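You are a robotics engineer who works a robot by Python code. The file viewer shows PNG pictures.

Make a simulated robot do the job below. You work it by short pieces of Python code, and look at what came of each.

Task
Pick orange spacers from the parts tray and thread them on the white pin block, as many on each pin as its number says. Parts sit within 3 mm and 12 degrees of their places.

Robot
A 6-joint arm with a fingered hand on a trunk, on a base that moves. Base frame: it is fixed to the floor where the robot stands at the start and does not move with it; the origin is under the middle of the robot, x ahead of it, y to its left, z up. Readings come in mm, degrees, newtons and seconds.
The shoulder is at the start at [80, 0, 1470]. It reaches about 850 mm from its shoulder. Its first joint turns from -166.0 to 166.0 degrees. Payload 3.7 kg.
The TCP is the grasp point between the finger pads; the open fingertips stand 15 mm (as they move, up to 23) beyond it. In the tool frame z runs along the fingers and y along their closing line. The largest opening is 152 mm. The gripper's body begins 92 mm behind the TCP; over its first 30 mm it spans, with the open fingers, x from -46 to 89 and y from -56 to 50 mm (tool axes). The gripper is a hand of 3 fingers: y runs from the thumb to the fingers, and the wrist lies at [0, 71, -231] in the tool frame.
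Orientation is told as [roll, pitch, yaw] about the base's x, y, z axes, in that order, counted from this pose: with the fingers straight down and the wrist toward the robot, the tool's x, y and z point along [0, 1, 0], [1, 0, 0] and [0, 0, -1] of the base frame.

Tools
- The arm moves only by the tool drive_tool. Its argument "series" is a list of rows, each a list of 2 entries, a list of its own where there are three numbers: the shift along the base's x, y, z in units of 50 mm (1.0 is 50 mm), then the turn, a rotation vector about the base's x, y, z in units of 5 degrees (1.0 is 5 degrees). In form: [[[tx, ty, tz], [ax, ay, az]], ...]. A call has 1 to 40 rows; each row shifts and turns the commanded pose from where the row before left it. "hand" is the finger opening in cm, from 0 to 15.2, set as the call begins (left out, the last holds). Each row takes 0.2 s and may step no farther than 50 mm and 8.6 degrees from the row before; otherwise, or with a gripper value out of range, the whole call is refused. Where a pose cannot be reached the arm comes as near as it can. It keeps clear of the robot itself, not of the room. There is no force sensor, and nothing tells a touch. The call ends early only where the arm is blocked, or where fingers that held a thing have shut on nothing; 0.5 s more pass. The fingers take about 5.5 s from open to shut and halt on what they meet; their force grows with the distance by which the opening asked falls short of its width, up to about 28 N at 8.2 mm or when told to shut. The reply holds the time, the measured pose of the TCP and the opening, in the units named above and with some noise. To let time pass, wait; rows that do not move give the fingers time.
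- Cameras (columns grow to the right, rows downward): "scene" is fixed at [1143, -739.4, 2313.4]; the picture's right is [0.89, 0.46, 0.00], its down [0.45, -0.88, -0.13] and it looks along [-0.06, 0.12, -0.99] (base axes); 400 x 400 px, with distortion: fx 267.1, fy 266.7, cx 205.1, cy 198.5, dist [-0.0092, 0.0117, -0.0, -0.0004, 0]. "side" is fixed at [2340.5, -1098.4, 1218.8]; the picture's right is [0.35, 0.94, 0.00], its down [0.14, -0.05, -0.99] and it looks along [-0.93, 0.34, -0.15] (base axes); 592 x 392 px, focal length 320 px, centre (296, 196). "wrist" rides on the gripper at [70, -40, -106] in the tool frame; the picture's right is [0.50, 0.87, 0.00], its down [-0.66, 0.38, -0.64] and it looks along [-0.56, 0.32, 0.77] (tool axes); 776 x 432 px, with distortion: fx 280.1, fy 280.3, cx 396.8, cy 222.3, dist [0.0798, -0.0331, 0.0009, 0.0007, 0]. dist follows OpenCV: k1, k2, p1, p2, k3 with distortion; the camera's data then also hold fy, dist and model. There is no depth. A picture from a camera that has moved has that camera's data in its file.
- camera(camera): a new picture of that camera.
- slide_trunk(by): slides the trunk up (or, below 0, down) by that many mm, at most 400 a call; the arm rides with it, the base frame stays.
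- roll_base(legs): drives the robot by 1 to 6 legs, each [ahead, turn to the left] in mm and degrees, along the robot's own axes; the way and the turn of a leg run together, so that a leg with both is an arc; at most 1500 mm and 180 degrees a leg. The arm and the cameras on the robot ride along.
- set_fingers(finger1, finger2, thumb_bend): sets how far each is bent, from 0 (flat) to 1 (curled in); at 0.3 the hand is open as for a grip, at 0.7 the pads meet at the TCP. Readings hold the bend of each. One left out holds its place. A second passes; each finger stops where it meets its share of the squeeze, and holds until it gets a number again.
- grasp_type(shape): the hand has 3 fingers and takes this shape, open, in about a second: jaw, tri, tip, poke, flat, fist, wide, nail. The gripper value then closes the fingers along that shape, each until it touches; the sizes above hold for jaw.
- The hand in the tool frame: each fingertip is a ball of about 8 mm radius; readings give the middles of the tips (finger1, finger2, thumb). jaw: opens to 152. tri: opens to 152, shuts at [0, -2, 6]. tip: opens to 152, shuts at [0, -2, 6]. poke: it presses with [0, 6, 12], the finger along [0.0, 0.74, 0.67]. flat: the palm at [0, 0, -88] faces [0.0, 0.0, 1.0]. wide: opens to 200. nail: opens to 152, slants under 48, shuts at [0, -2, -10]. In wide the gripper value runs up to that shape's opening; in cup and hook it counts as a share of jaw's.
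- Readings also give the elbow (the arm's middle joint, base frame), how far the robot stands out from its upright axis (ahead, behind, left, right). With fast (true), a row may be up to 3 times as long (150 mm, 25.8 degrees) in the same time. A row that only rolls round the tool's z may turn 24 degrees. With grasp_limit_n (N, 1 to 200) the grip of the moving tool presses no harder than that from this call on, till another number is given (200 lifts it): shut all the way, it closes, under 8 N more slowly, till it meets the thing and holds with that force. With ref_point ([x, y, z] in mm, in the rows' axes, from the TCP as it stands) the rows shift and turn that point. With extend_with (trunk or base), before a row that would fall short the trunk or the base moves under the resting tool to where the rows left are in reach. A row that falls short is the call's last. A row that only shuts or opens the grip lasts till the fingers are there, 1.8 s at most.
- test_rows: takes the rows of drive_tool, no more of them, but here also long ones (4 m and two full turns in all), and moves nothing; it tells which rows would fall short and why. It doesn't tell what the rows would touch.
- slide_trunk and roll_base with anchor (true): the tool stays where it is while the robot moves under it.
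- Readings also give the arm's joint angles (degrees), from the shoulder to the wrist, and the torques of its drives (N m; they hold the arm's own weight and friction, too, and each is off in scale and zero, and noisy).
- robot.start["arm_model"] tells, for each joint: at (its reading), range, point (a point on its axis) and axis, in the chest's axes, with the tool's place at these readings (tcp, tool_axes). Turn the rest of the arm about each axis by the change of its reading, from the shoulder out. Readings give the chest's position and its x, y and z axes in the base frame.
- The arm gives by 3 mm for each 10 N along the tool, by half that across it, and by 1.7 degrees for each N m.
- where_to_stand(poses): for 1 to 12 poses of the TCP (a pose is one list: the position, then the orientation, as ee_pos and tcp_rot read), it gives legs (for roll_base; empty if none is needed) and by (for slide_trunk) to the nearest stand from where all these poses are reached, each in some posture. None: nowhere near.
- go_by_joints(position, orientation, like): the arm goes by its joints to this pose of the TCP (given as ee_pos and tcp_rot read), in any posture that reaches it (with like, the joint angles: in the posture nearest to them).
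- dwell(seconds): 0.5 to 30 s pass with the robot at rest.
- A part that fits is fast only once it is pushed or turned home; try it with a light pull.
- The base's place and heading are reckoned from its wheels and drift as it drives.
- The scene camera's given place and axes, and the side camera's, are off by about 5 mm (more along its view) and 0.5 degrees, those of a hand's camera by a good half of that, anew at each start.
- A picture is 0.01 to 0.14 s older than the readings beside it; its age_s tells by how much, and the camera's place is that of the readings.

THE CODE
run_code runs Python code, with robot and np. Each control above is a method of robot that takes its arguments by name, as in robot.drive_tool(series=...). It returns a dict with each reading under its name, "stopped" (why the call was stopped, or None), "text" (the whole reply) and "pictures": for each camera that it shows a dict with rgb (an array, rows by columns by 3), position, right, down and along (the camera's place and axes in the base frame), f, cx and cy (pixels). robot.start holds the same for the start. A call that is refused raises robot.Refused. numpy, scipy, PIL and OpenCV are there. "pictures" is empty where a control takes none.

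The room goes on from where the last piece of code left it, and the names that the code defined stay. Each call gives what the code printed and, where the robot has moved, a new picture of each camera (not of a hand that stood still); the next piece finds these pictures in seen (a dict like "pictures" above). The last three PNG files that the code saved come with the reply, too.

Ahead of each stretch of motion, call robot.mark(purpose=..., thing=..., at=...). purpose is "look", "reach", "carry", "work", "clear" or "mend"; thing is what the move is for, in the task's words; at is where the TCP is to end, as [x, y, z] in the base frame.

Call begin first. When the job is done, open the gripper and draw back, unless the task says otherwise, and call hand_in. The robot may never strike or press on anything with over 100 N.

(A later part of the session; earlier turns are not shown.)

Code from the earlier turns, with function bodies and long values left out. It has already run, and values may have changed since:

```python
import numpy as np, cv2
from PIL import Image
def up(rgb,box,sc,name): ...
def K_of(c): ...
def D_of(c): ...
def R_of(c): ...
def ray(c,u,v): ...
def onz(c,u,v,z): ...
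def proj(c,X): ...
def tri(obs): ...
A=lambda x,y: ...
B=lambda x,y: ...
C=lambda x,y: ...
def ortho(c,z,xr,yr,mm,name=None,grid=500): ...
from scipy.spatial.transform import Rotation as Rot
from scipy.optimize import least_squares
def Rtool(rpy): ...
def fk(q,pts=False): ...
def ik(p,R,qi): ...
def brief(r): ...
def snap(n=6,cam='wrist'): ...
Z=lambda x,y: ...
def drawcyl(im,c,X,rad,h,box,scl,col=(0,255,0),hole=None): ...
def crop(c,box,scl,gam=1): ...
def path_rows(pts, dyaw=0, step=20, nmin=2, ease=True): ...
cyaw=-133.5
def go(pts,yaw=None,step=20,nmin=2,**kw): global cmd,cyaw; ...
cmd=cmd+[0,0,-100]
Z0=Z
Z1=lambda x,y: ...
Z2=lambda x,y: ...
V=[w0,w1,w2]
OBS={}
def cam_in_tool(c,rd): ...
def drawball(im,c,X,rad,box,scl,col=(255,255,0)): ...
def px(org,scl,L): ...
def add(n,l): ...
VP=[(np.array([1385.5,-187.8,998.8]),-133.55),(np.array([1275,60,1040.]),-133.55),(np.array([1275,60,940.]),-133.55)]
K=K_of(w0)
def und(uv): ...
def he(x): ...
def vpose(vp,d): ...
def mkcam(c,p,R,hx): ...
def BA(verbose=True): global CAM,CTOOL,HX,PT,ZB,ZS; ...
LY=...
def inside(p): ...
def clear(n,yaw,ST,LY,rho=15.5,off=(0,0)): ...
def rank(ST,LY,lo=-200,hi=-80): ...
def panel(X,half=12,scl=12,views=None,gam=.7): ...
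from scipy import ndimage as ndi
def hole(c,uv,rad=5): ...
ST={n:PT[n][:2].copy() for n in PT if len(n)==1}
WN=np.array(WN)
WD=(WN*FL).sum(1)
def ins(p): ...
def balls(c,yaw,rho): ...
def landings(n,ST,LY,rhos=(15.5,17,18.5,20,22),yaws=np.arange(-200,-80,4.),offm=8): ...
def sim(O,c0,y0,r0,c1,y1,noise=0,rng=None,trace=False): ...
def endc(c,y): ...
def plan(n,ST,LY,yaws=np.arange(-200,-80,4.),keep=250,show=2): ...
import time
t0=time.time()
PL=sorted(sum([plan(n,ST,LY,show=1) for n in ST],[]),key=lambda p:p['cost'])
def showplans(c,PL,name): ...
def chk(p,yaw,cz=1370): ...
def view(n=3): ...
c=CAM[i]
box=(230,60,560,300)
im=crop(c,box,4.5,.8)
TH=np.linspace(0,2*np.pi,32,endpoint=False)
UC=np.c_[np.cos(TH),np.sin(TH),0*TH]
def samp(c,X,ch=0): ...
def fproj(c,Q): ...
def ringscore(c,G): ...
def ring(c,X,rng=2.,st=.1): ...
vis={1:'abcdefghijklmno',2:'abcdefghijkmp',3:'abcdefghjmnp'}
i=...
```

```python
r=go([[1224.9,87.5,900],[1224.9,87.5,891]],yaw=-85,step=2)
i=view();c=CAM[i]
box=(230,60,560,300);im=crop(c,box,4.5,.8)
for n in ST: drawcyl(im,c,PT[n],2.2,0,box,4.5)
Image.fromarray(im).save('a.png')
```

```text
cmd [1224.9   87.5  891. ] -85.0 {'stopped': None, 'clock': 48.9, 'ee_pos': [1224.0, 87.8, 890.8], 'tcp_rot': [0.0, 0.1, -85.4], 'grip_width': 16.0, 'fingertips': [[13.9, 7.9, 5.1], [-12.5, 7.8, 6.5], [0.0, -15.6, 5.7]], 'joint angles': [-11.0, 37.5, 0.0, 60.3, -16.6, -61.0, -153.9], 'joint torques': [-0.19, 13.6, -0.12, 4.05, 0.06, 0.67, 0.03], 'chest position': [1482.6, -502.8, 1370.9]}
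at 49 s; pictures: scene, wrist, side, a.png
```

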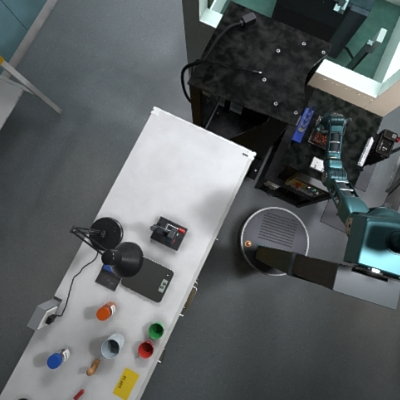

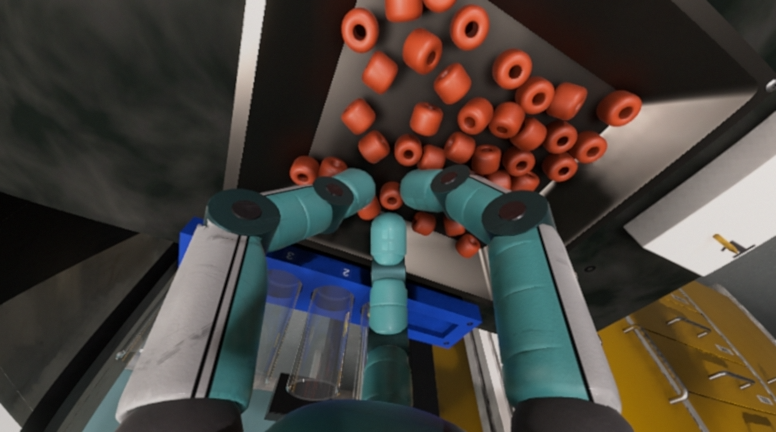

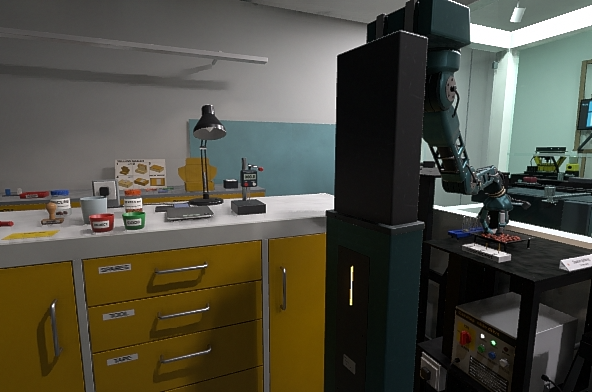

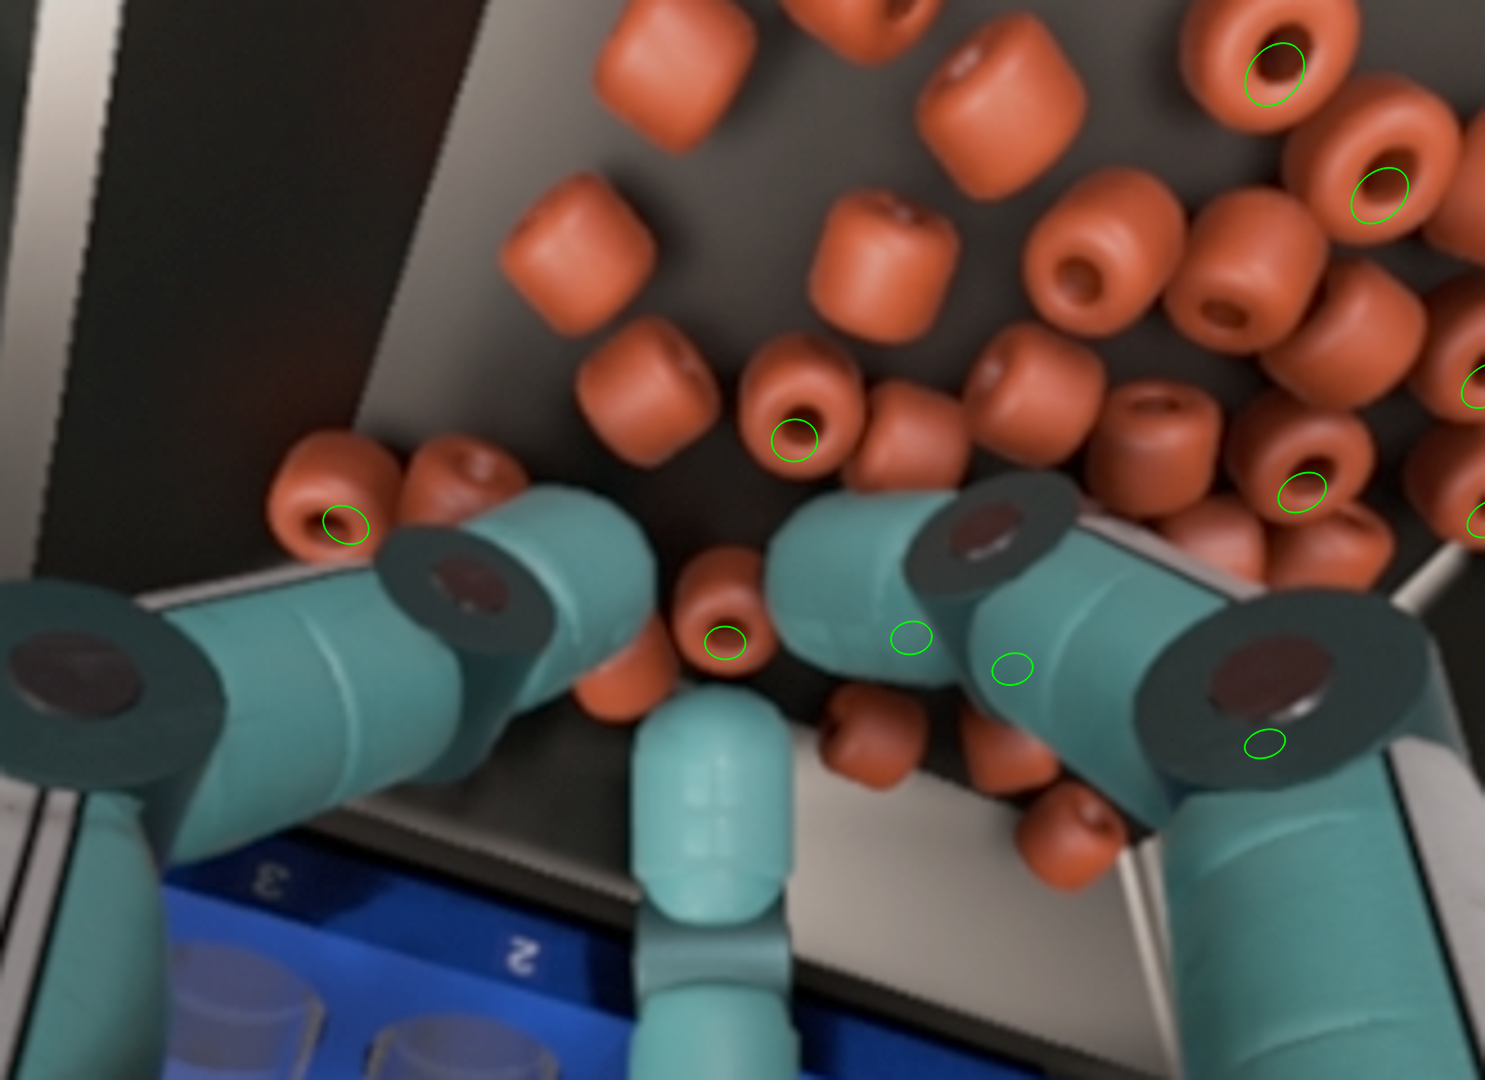

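```python
def locate(i,names,rng=3.,quiet=False):
    c=CAM[i];ob={}
    for n in names:
        u,v=proj(c,PT[n])[0]
        if not(6<u<770 and 6<v<426): continue
        X,q=ring(c,PT[n],rng,.15)
        if q>5: ob[n]=proj(c,X)[0]
    Xs=np.array([PT[n] for n in ob]);U=np.array(list(ob.values()))
    f=lambda d:np.r_[((proj(mkcam(c,*vpose(VP[i],d),HX),Xs)-U)/.25).ravel(),d[:3]/1,d[3:]/.2]
    r=least_squares(f,np.zeros(6),loss='soft_l1');r=least_squares(f,r.x,loss='cauchy',f_scale=2)
    CAM[i]=mkcam(c,*vpose(VP[i],r.x),HX)
    e=np.linalg.norm(r.fun[:-6].reshape(-1,2),axis=1)*.25
    if not quiet: print('tcp',CAM[i]['tcp'],'dev',r.x,dict(zip(ob,e.round(1).tolist())))
    return ob
ob=locate(4,'abcdefghj')
X,q=ring(CAM[4],PT['m']);print(X,q,'in tool',CAM[4]['Rt'].T@(X-CAM[4]['tcp']))
```

```text
tcp [1223.52   87.85  892.15] dev [-1.38  0.35  1.15  0.03 -0.07 -0.26] {'a': 0.1, 'b': 0.1, 'c': 0.1, 'd': 0.2, 'e': 0.3, 'f': 0.0, 'g': 0.0, 'h': 0.1, 'j': 0.1}
[1225.38   86.38  885.04] 6.8698444 in tool [1.73 1.61 7.11]
at 49 s; pictures: none, as the robot has not moved
```

```python
r=go([[1227.6,86.5,889.0]],step=1.5)
i=view();ob=locate(i,'abcdefghj');c=CAM[i]
X,q=ring(c,PT['m']);print(X,q,'in tool',c['Rt'].T@(X-c['tcp']))
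box=(300,120,480,260);im=crop(c,box,7,.8);Image.fromarray(im).save('a.png')
```

```text
cmd [1227.6   86.5  889. ] -85.0 {'stopped': None, 'clock': 50.3, 'ee_pos': [1226.5, 88.2, 889.7], 'tcp_rot': [-0.1, 0.2, -85.5], 'grip_width': 15.7, 'fingertips': [[13.9, 7.9, 5.1], [-13.9, 7.7, 6.0], [0.0, -15.6, 5.7]], 'joint angles': [-10.7, 36.8, 0.0, 61.2, -16.4, -61.0, -154.2], 'joint torques': [0.52, 11.24, -0.15, 3.25, 0.05, 0.12, -0.08], 'chest position': [1482.4, -502.8, 1370.9]}
tcp [1227.1    86.96  890.78] dev [-0.5   0.46  1.78  0.08 -0.05 -0.32] {'a': 0.0, 'b': 0.1, 'c': 0.1, 'd': 0.2, 'e': 0.3, 'f': 0.1, 'g': 0.2, 'h': 0.3, 'j': 0.1}
[1225.43   86.42  885.04] 7.294473 in tool [-1.71  0.41  5.73]
at 51 s; pictures: scene, wrist, side, a.png
```

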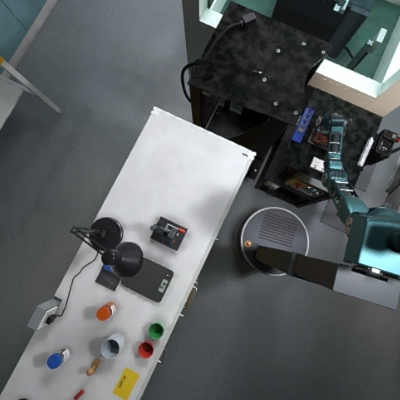

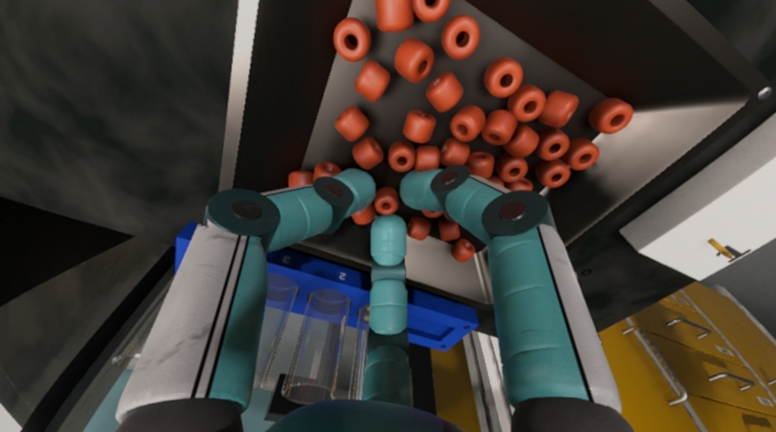

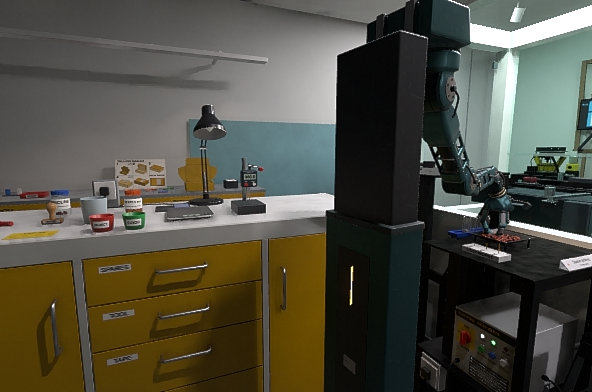

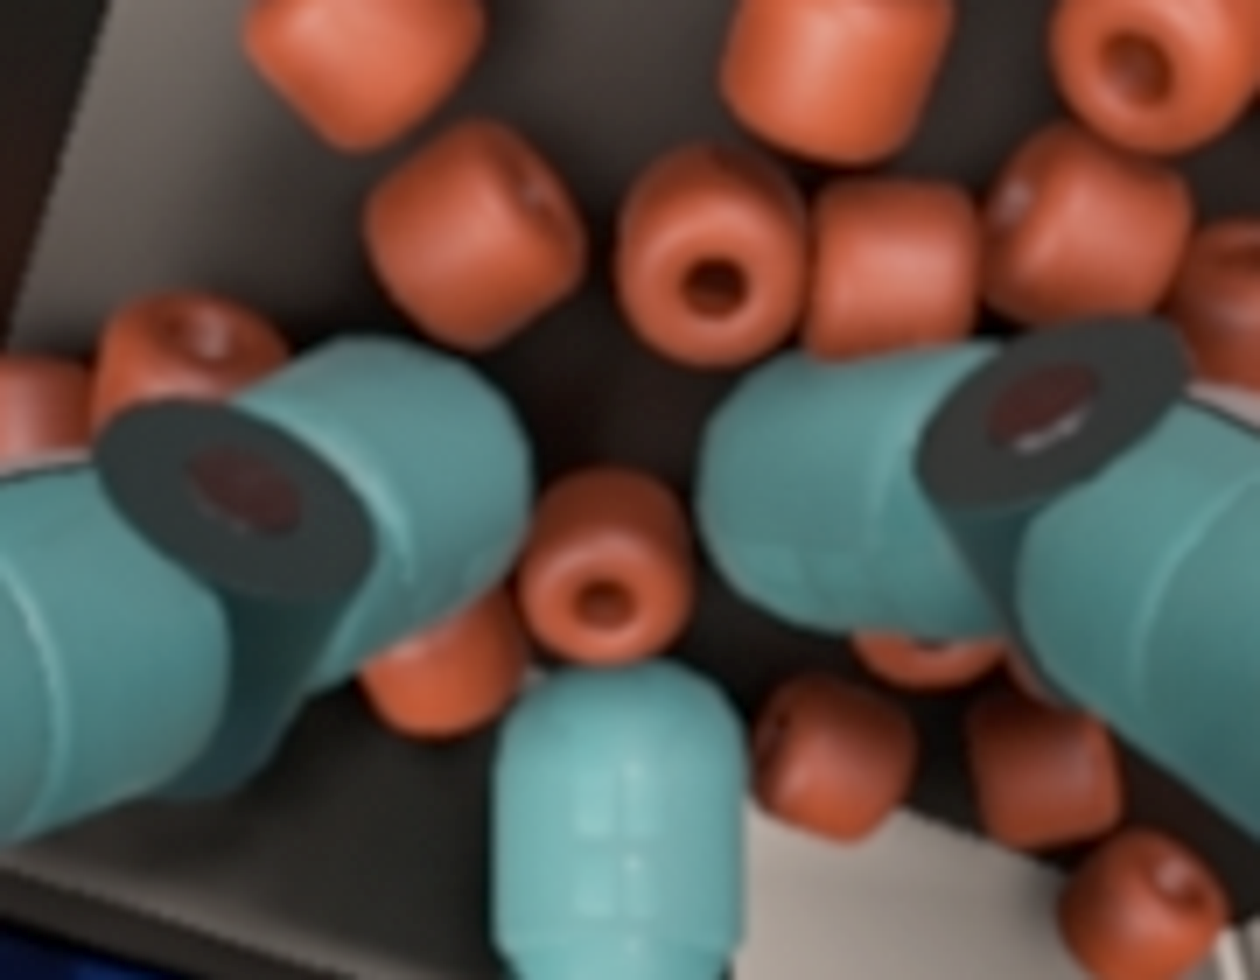

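```python
box=(340,155,440,250);im=crop(c,box,12,.8)
for t in r['fingertips']: drawball(im,CTOOL,t,8.5,box,12)
drawcyl(im,c,X,5.5,10,box,12,hole=2.2)
Image.fromarray(im).save('a.png')
print([c['tcp']+c['Rt']@t for t in r['fingertips']],r['bend'])
sdv=snap(3,'side');Image.fromarray(crop(sdv,(450,190,540,270),12,.7)).save('b.png')
```

```text
[array([1241.6 ,   80.21,  885.68]), array([1213.87,   78.17,  884.75]), array([1225.85,  102.52,  885.1 ])] [0.66, 0.66, 0.66]
at 51 s; pictures: a.png, b.png
```

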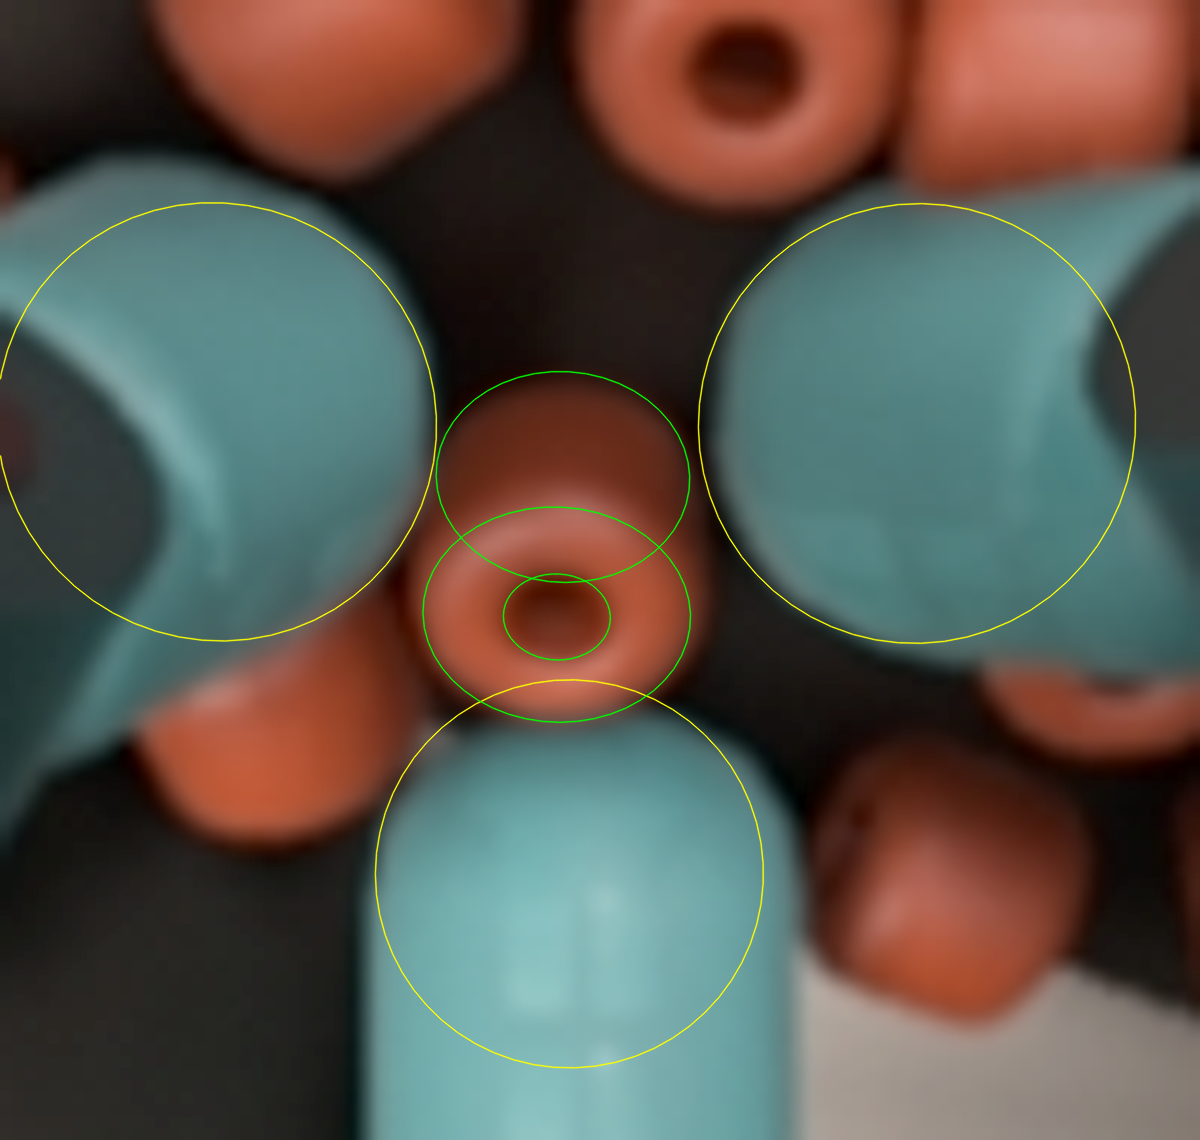

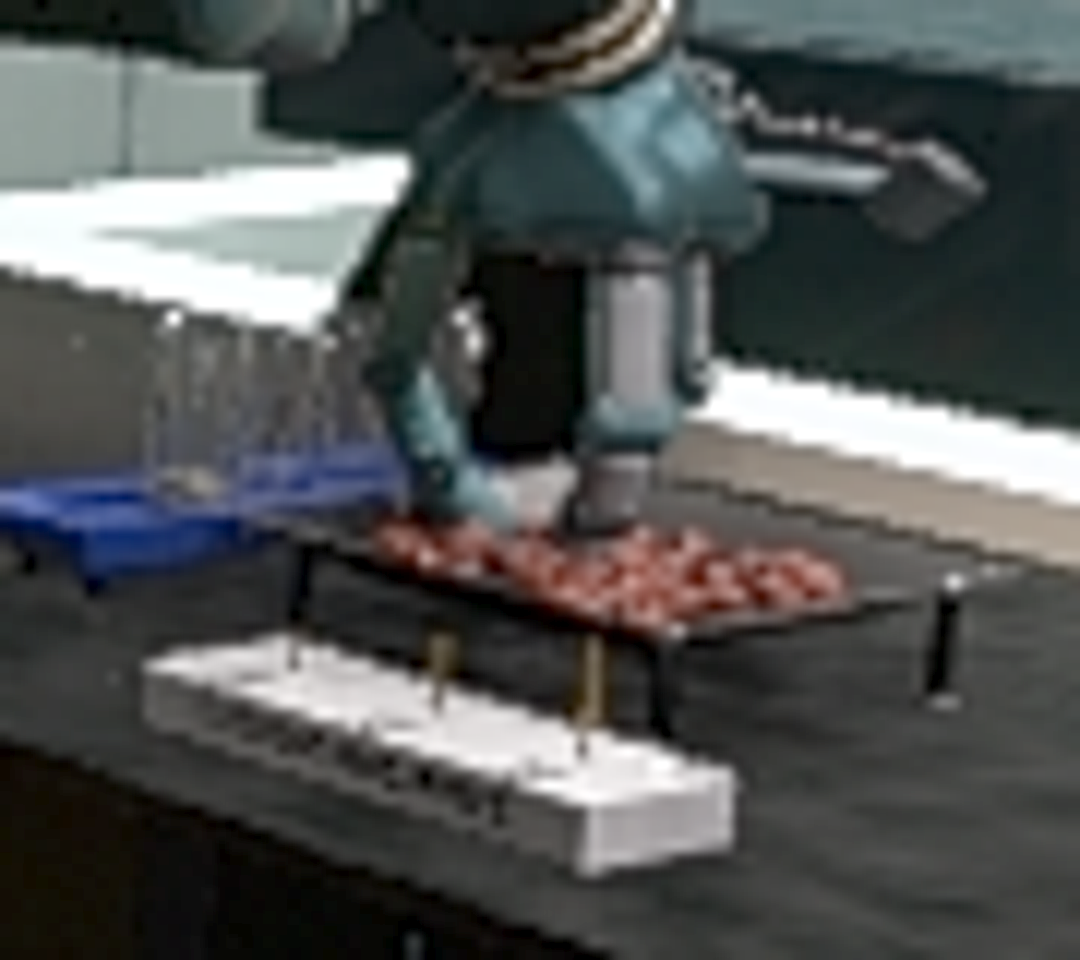

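```python
r=go([cmd],nmin=1,hand=0,grasp_limit_n=5)
i=view();ob=locate(i,'abcdefghj');c=CAM[i]
X,q=ring(c,c['tcp']*[1,1,0]+[0,0,ZS],3,.15);print(X,q,'in tool',c['Rt'].T@(X-c['tcp']))
box=(340,155,440,250);im=crop(c,box,12,.8)
drawcyl(im,c,X,5.5,10,box,12,hole=2.2)
Image.fromarray(im).save('a.png')
```

```text
cmd [1227.6   86.5  889. ] -85.0 {'stopped': None, 'clock': 51.5, 'ee_pos': [1227.7, 86.8, 888.7], 'tcp_rot': [0.0, 0.1, -85.5], 'grip_width': 7.9, 'fingertips': [[10.8, 5.6, 6.5], [-11.5, 5.8, 5.8], [0.2, -10.9, 6.0]], 'joint angles': [-10.7, 36.8, 0.0, 61.2, -16.4, -61.2, -154.2], 'joint torques': [0.47, 11.86, -0.1, 3.56, 0.02, 0.4, -0.06], 'chest position': [1482.6, -503.0, 1370.9]}
tcp [1227.36   86.09  891.01] dev [-0.24 -0.41  2.01  0.05 -0.09 -0.31] {'a': 0.1, 'b': 0.2, 'c': 0.1, 'd': 0.2, 'e': 0.2, 'f': 0.2, 'g': 0.2, 'h': 0.2, 'j': 0.1}
[1226.26   84.65  885.01] 5.9330835 in tool [-1.23  1.35  6.  ]
at 51 s; pictures: scene, wrist, side, a.png
```

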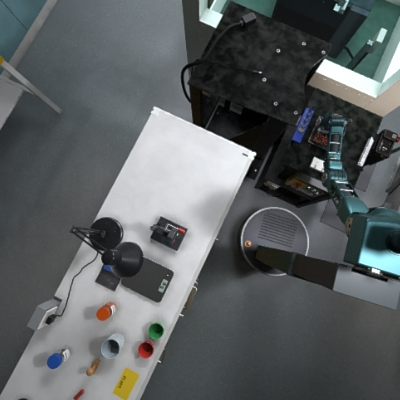

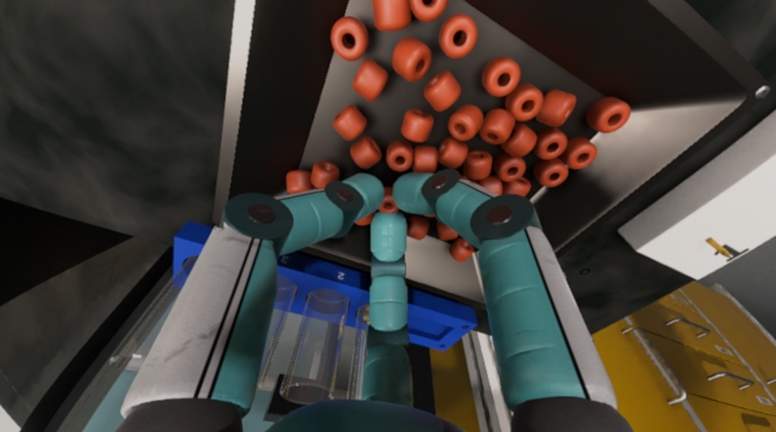

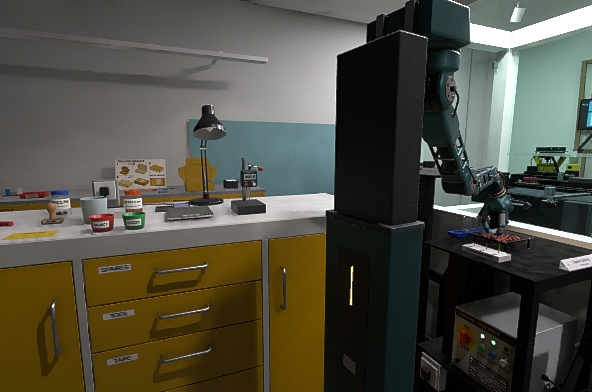

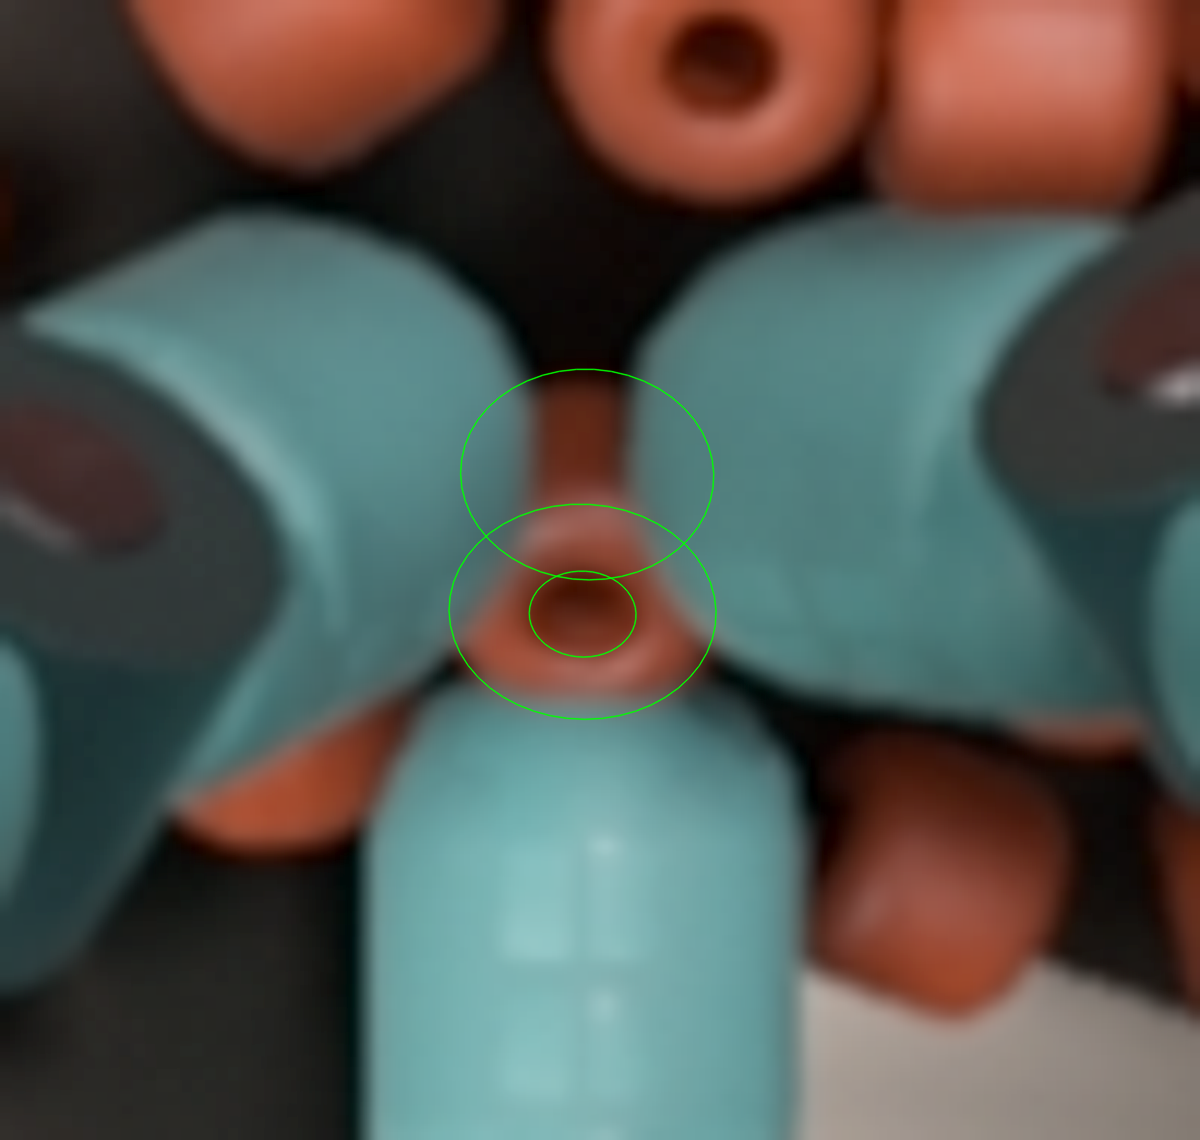

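```python
robot.mark(purpose='carry',thing='orange spacer to pin 1',at=[1303.5,-85.3,890])
r=go([cmd+[0,0,24]],step=6)
i=view();ob=locate(i,'abcdefghj');c=CAM[i]
box=(340,155,440,250);im=crop(c,box,12,.8)
drawcyl(im,CTOOL,[-1.23,1.35,6],5.5,-10,box,12,hole=2.2)
Image.fromarray(im).save('a.png')
```

```text
cmd [1227.6   86.5  913. ] -85.0 {'stopped': None, 'clock': 52.6, 'ee_pos': [1226.7, 85.9, 911.3], 'tcp_rot': [0.0, 0.1, -85.0], 'grip_width': 7.8, 'fingertips': [[10.8, 5.6, 6.5], [-11.5, 5.8, 5.8], [0.2, -10.9, 6.0]], 'joint angles': [-10.8, 36.9, 0.0, 66.0, -15.5, -65.7, -156.1], 'joint torques': [0.44, 13.53, -0.35, 4.3, -0.12, 0.48, -0.12], 'chest position': [1482.2, -502.5, 1370.9]}
tcp [1225.96   85.62  912.73] dev [-1.64 -0.88 -0.27  0.06  0.02  0.14] {'a': 0.0, 'b': 0.2, 'c': 0.1, 'd': 0.2, 'e': 0.1, 'f': 0.1, 'g': 0.1, 'h': 0.1, 'j': 0.0}
at 53 s; pictures: scene, wrist, side, a.png
```

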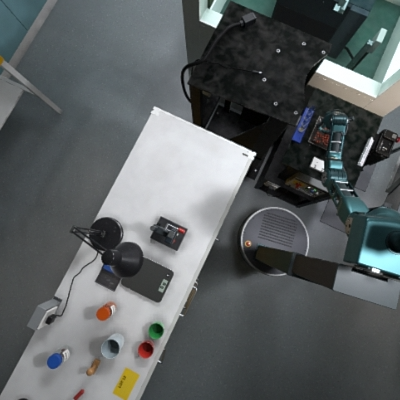

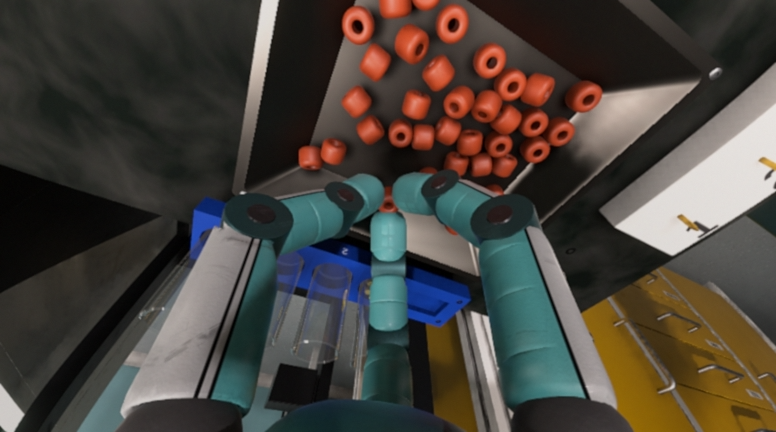

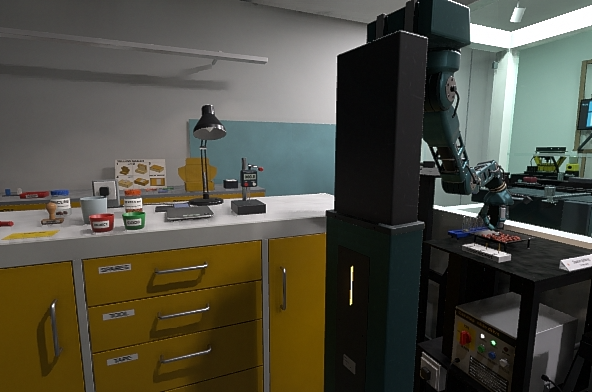

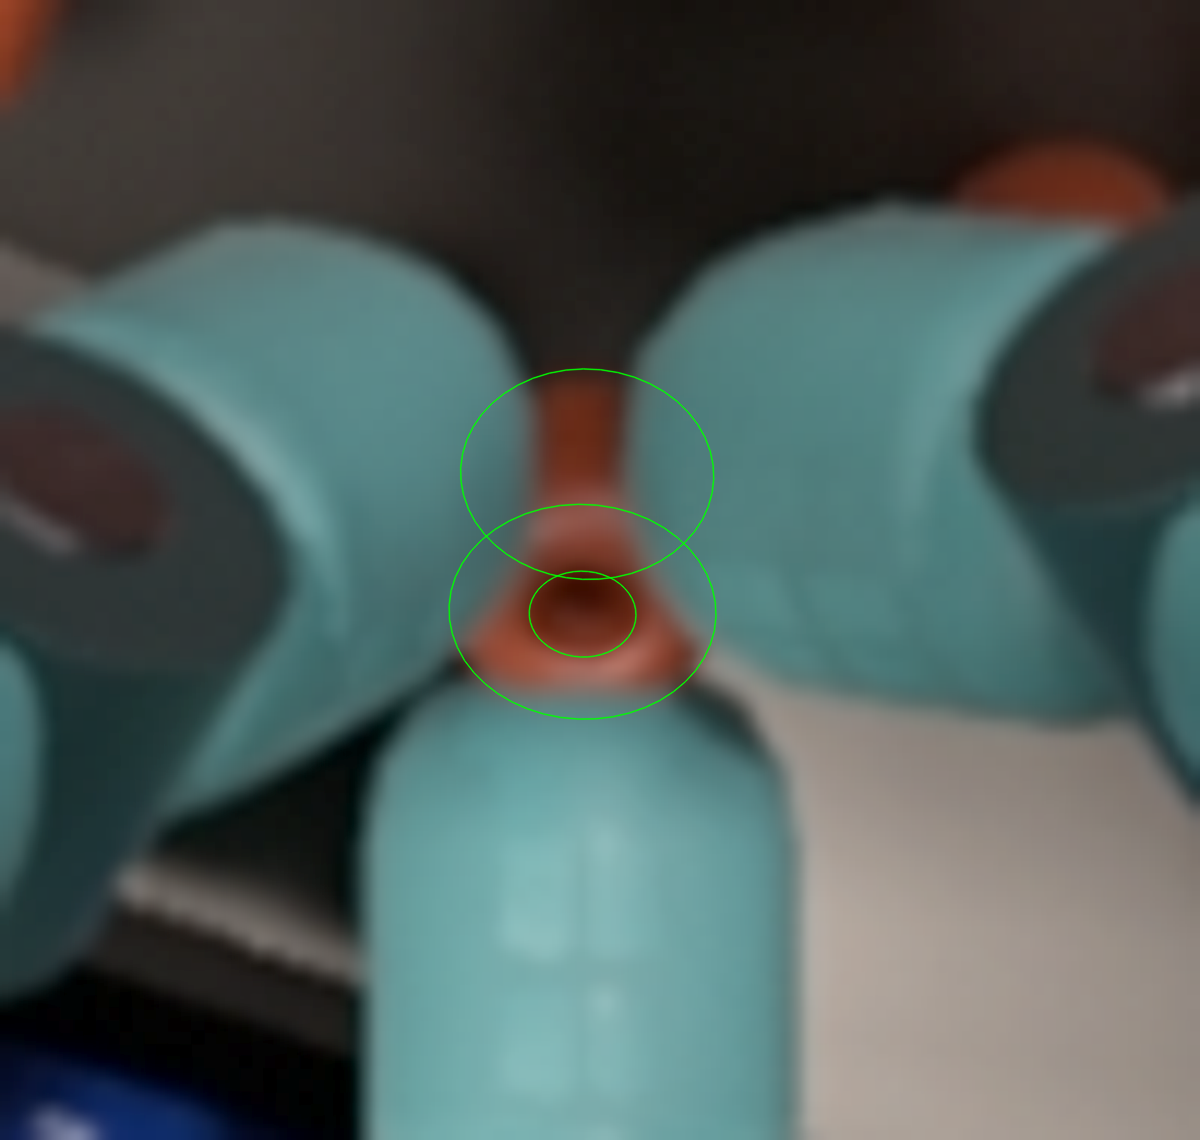

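```python
r=go([[1240,58,926],[1295,-62,924],[1304.5,-84,910]],step=22)
i=view();c=CAM[i]
PIN={1:np.array([1303.4,-85.4,888.2]),2:np.array([1347.9,-79.3,898.2]),3:np.array([1392.5,-73.3,908.2])}
box=(340,140,440,235);im=crop(c,box,12,.8)
drawcyl(im,CTOOL,[-1.23,1.35,6],5.5,-10,box,12,hole=2.2);drawcyl(im,c,PIN[1],1.3,15,box,12,col=(0,0,255))
Image.fromarray(im).save('a.png')
box=(200,0,680,260);im=crop(c,box,3)
for k in PIN: drawcyl(im,c,PIN[k],1.3,5+10*k,box,3,col=(0,0,255))
Image.fromarray(im).save('b.png')
```

```text
cmd [1304.5  -84.   910. ] -85.0 {'stopped': None, 'clock': 54.8, 'ee_pos': [1304.5, -83.7, 908.6], 'tcp_rot': [0.0, 0.2, -85.0], 'grip_width': 7.8, 'fingertips': [[10.8, 5.6, 6.5], [-11.5, 5.8, 5.8], [0.2, -10.9, 6.0]], 'joint angles': [-12.4, 5.4, 0.0, 115.7, -15.2, -83.6, -159.6], 'joint torques': [0.55, 6.97, -0.28, 4.24, -0.08, 0.43, -0.08], 'chest position': [1482.5, -502.8, 1370.9]}
at 55 s; pictures: scene, wrist, side, a.png, b.png
```

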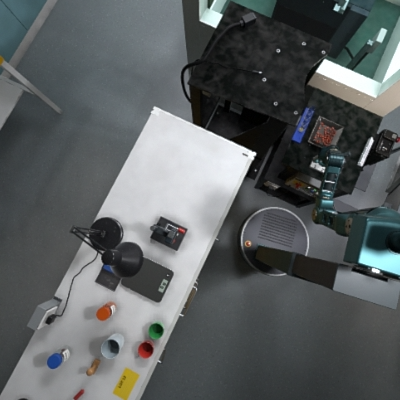

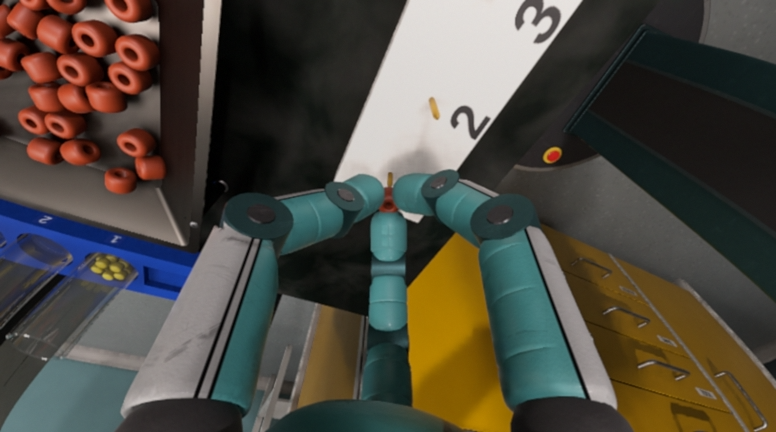

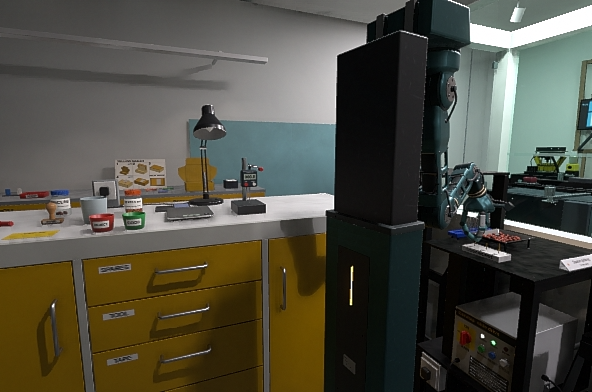

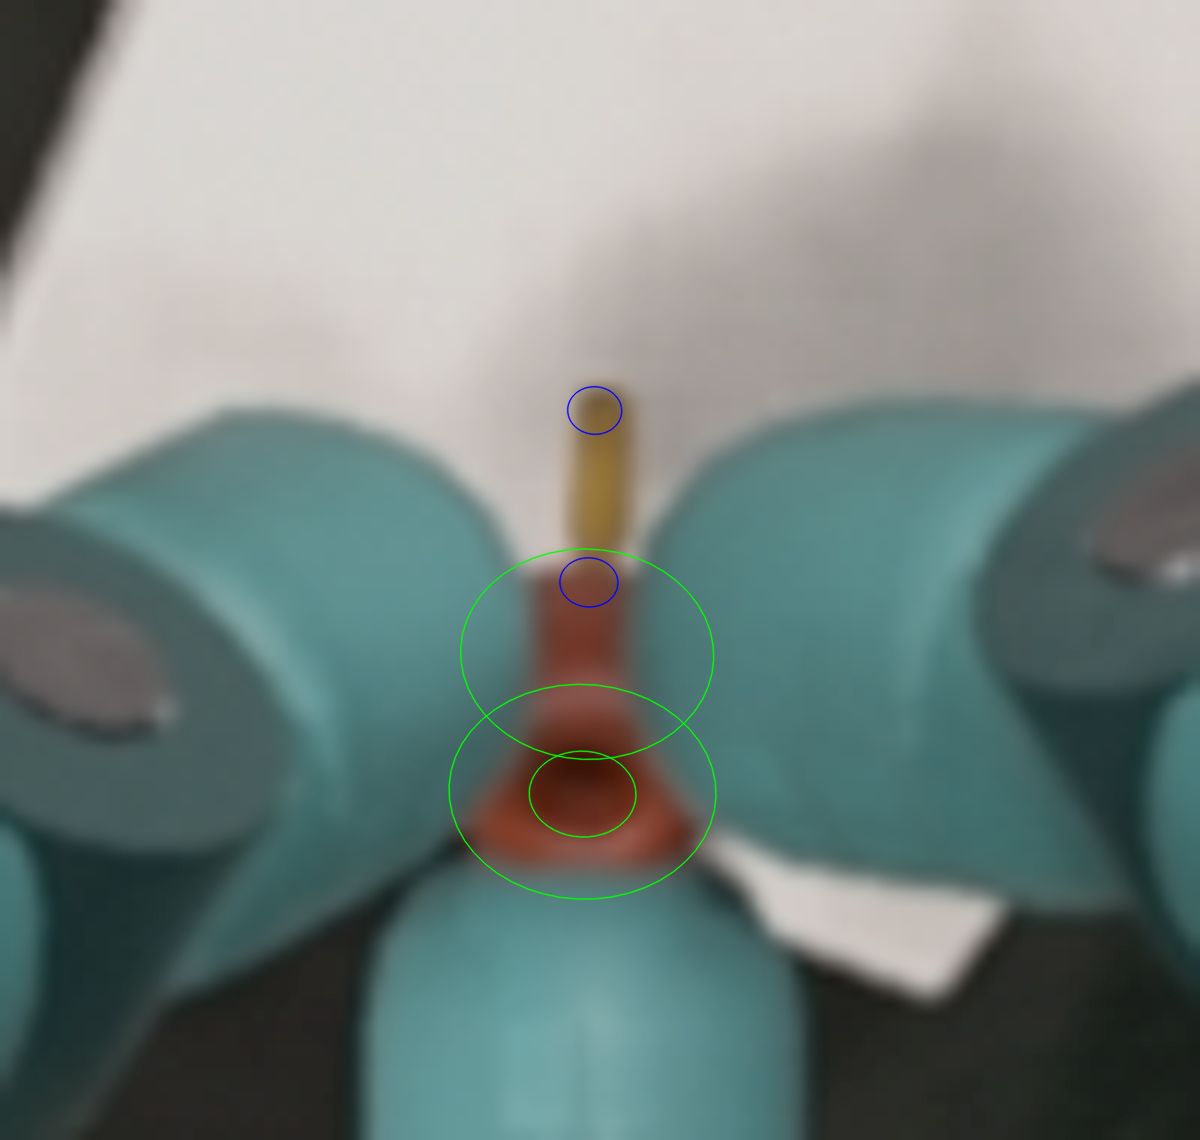

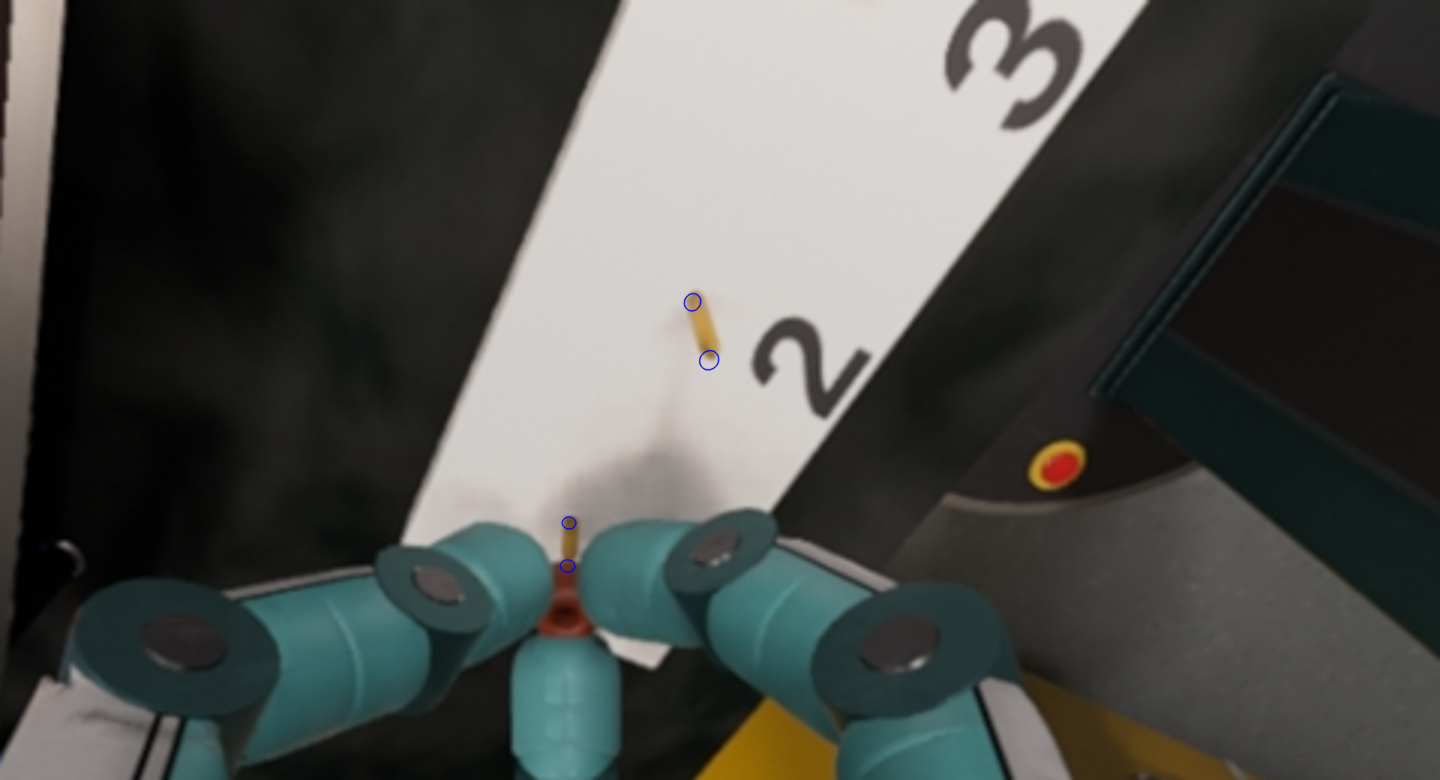

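```python
for j in (4,5,6,7):
    for n,uv in locate(j,'abcdefghj',quiet=True).items():
        if j==7: OBS[n][j]=tuple(uv)
ob=locate(i,'abcde')
for n,uv in ob.items(): OBS[n][i]=tuple(uv)
OBS['Bp1']={0:Z0(731,681),i:px((340,140),12,[(604,410)])[0],2:px((570,0),7,[(626,195)])[0]}
OBS['Bp2']={0:Z0(601,510),i:px((200,0),3,[(697,299)])[0]}
OBS['Bp3']={0:Z0(441,296)}
OBS['Bnl'][i]=px((340,140),12,[(940,1005)])[0]
BA()
for n in PT:
    if len(n)>1: print(n,PT[n])
c=CAM[i];sp=np.array([-1.1,1.2,6]);print('spacer',c['tcp']+c['Rt']@sp,'pin',onz(c,*OBS['Bp1'][i],ZB))
```

```text
tcp [1303.81  -83.89  909.92] dev [-0.69  0.11 -0.08  0.02  0.03  0.05] {'b': 0.2, 'c': 0.3, 'd': 0.1, 'e': 0.1}
he [  4.32  -0.43   0.22   0.05   0.14   0.1    8.47 885.16 873.55] 
sd [0.33 0.46 0.53 0.11 0.11 0.06 0.24 0.75 0.73] 
views
 [[ 0.2   0.23  0.3   0.03  0.05 -0.03]
 [ 0.06 -0.27  0.1  -0.03 -0.   -0.02]
 [ 0.09 -0.05  0.79 -0.07  0.03  0.03]
 [ 1.01  0.48 -0.81  0.05 -0.05 -0.09]
 [-0.    0.    0.   -0.   -0.    0.  ]
 [ 0.    0.    0.    0.   -0.   -0.  ]
 [-0.    0.    0.    0.    0.    0.  ]
 [-1.05 -0.61 -0.11  0.    0.02  0.06]
 [-0.34  0.17 -0.28  0.05 -0.01  0.02]] 
rms px 0.13184258385934125 []
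Bfl [1274.75  -62.27  873.51]
Bnl [1283.55 -121.21  873.4 ]
Bone [1300.52 -102.49  873.8 ]
screw [1238.76  -87.05  852.21]
tip1 [1303.85  -85.06  888.36]
rivet [1325.78  137.53  891.72]
rivet2 [1222.85   -8.26  891.81]
tabc [1143.11 -180.75  853.11]
flc [1298.34  142.47  870.46]
Bp1 [1303.58  -85.41  873.52]
Bp2 [1348.35  -79.28  873.57]
Bp3 [1392.37  -73.45  873.55]
spacer [1303.16  -85.11  903.72] pin [1303.63  -85.31  873.55]
at 55 s; pictures: none, as the robot has not moved
```

```python
PIN={1:np.array([1303.65,-85.3,888.4]),2:np.array([1348.25,-79.3,898.4]),3:np.array([1392.8,-73.3,908.4])}
def pinview(k,name='a.png'):
    i=view();c=CAM[i]
    box=(340,140,440,235);im=crop(c,box,10,.8)
    drawcyl(im,CTOOL,sp,5.5,-10,box,10,hole=2.2);drawcyl(im,c,PIN[k],1.5,5+10*k,box,10,col=(0,0,255))
    Image.fromarray(im).save(name);return i,c
r=go([[1305.1,-84.2,906],[1305.1,-84.2,898]],step=2.5)
i,c=pinview(1)
```

```text
cmd [1305.1  -84.2  898. ] -85.0 {'stopped': None, 'clock': 56.2, 'ee_pos': [1303.0, -84.9, 897.6], 'tcp_rot': [0.0, 0.0, -85.0], 'grip_width': 7.8, 'fingertips': [[10.8, 5.6, 6.5], [-11.5, 5.8, 5.8], [0.2, -10.9, 6.0]], 'joint angles': [-12.4, 4.8, 0.0, 113.9, -15.2, -81.5, -159.0], 'joint torques': [0.53, 6.42, -0.39, 4.17, -0.07, 0.58, -0.08], 'chest position': [1482.2, -502.5, 1370.9]}
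at 56 s; pictures: scene, wrist, side, a.png
```

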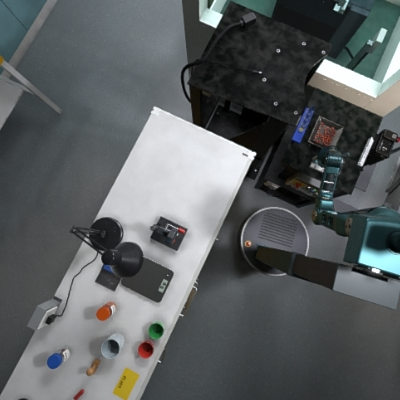

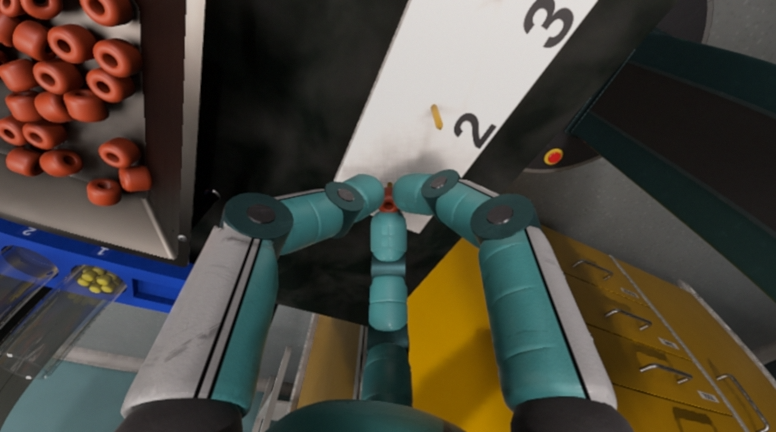

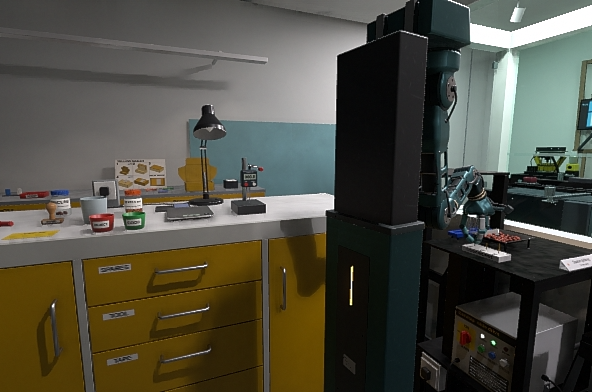

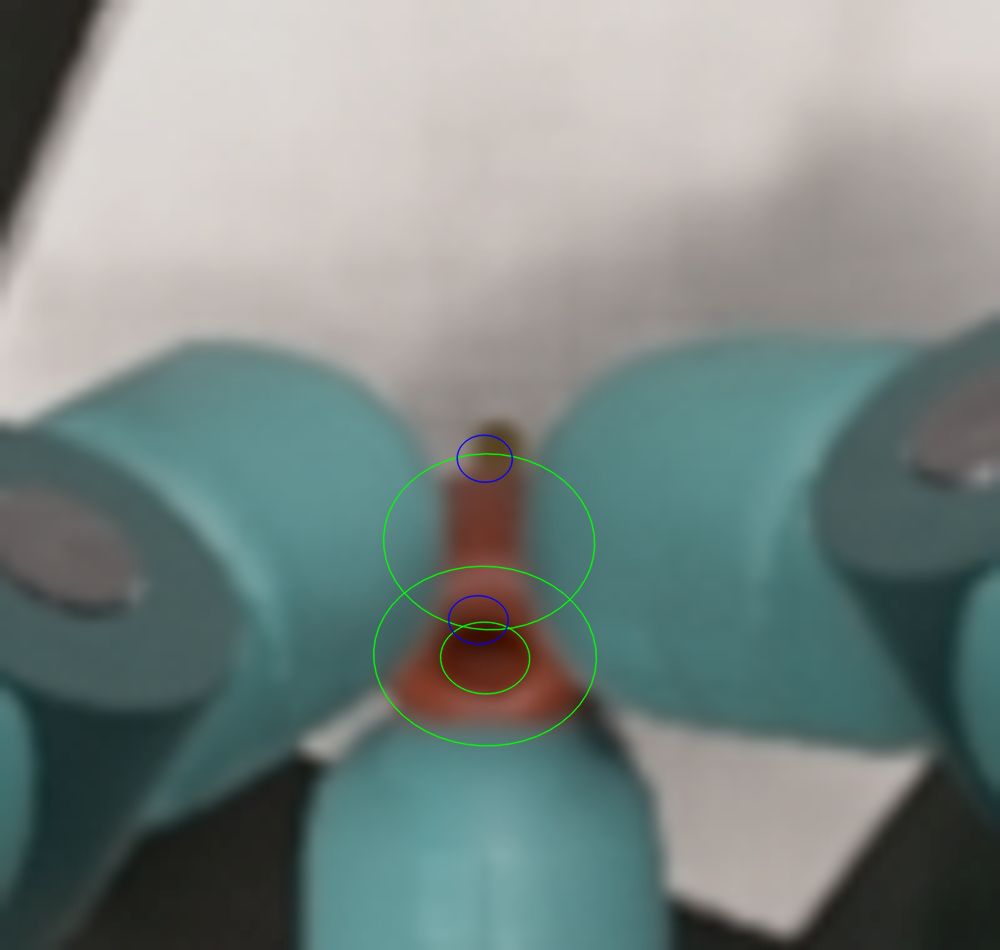

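```python
r=go([[1305.3,-84.3,890.5]],step=2.5)
i,c=pinview(1)
robot.mark(purpose='clear',thing='orange spacer on pin 1',at=[1305,-84,920])
r=go([cmd],nmin=1,hand=1.6)
i,c=pinview(1,'b.png')
ortho(CAM[8],ZS-4,(1170,1360),(-10,190),.2,'c.png',grid=20);
```

```text
cmd [1305.3  -84.3  890.5] -85.0 {'stopped': None, 'clock': 57.5, 'ee_pos': [1303.7, -85.0, 890.2], 'tcp_rot': [0.0, 0.0, -85.0], 'grip_width': 8.2, 'fingertips': [[10.8, 5.6, 6.5], [-11.5, 5.8, 5.8], [0.2, -10.9, 6.0]], 'joint angles': [-12.3, 4.1, 0.0, 112.8, -15.2, -79.7, -158.6], 'joint torques': [0.84, 6.39, -0.44, 4.29, -0.13, 0.52, -0.11], 'chest position': [1482.3, -502.6, 1370.9]}
cmd [1305.3  -84.3  890.5] -85.0 {'stopped': None, 'clock': 58.5, 'ee_pos': [1303.8, -85.0, 890.2], 'tcp_rot': [0.0, 0.0, -85.0], 'grip_width': 15.9, 'fingertips': [[12.9, 7.7, 6.1], [-14.3, 7.7, 6.5], [0.2, -15.6, 6.5]], 'joint angles': [-12.3, 4.1, 0.0, 112.8, -15.2, -79.7, -158.6], 'joint torques': [0.44, 6.73, -0.48, 4.28, -0.12, 0.55, -0.06], 'chest position': [1482.3, -502.5, 1370.9]}
at 59 s; pictures: scene, wrist, side, a.png, b.png, c.png
```

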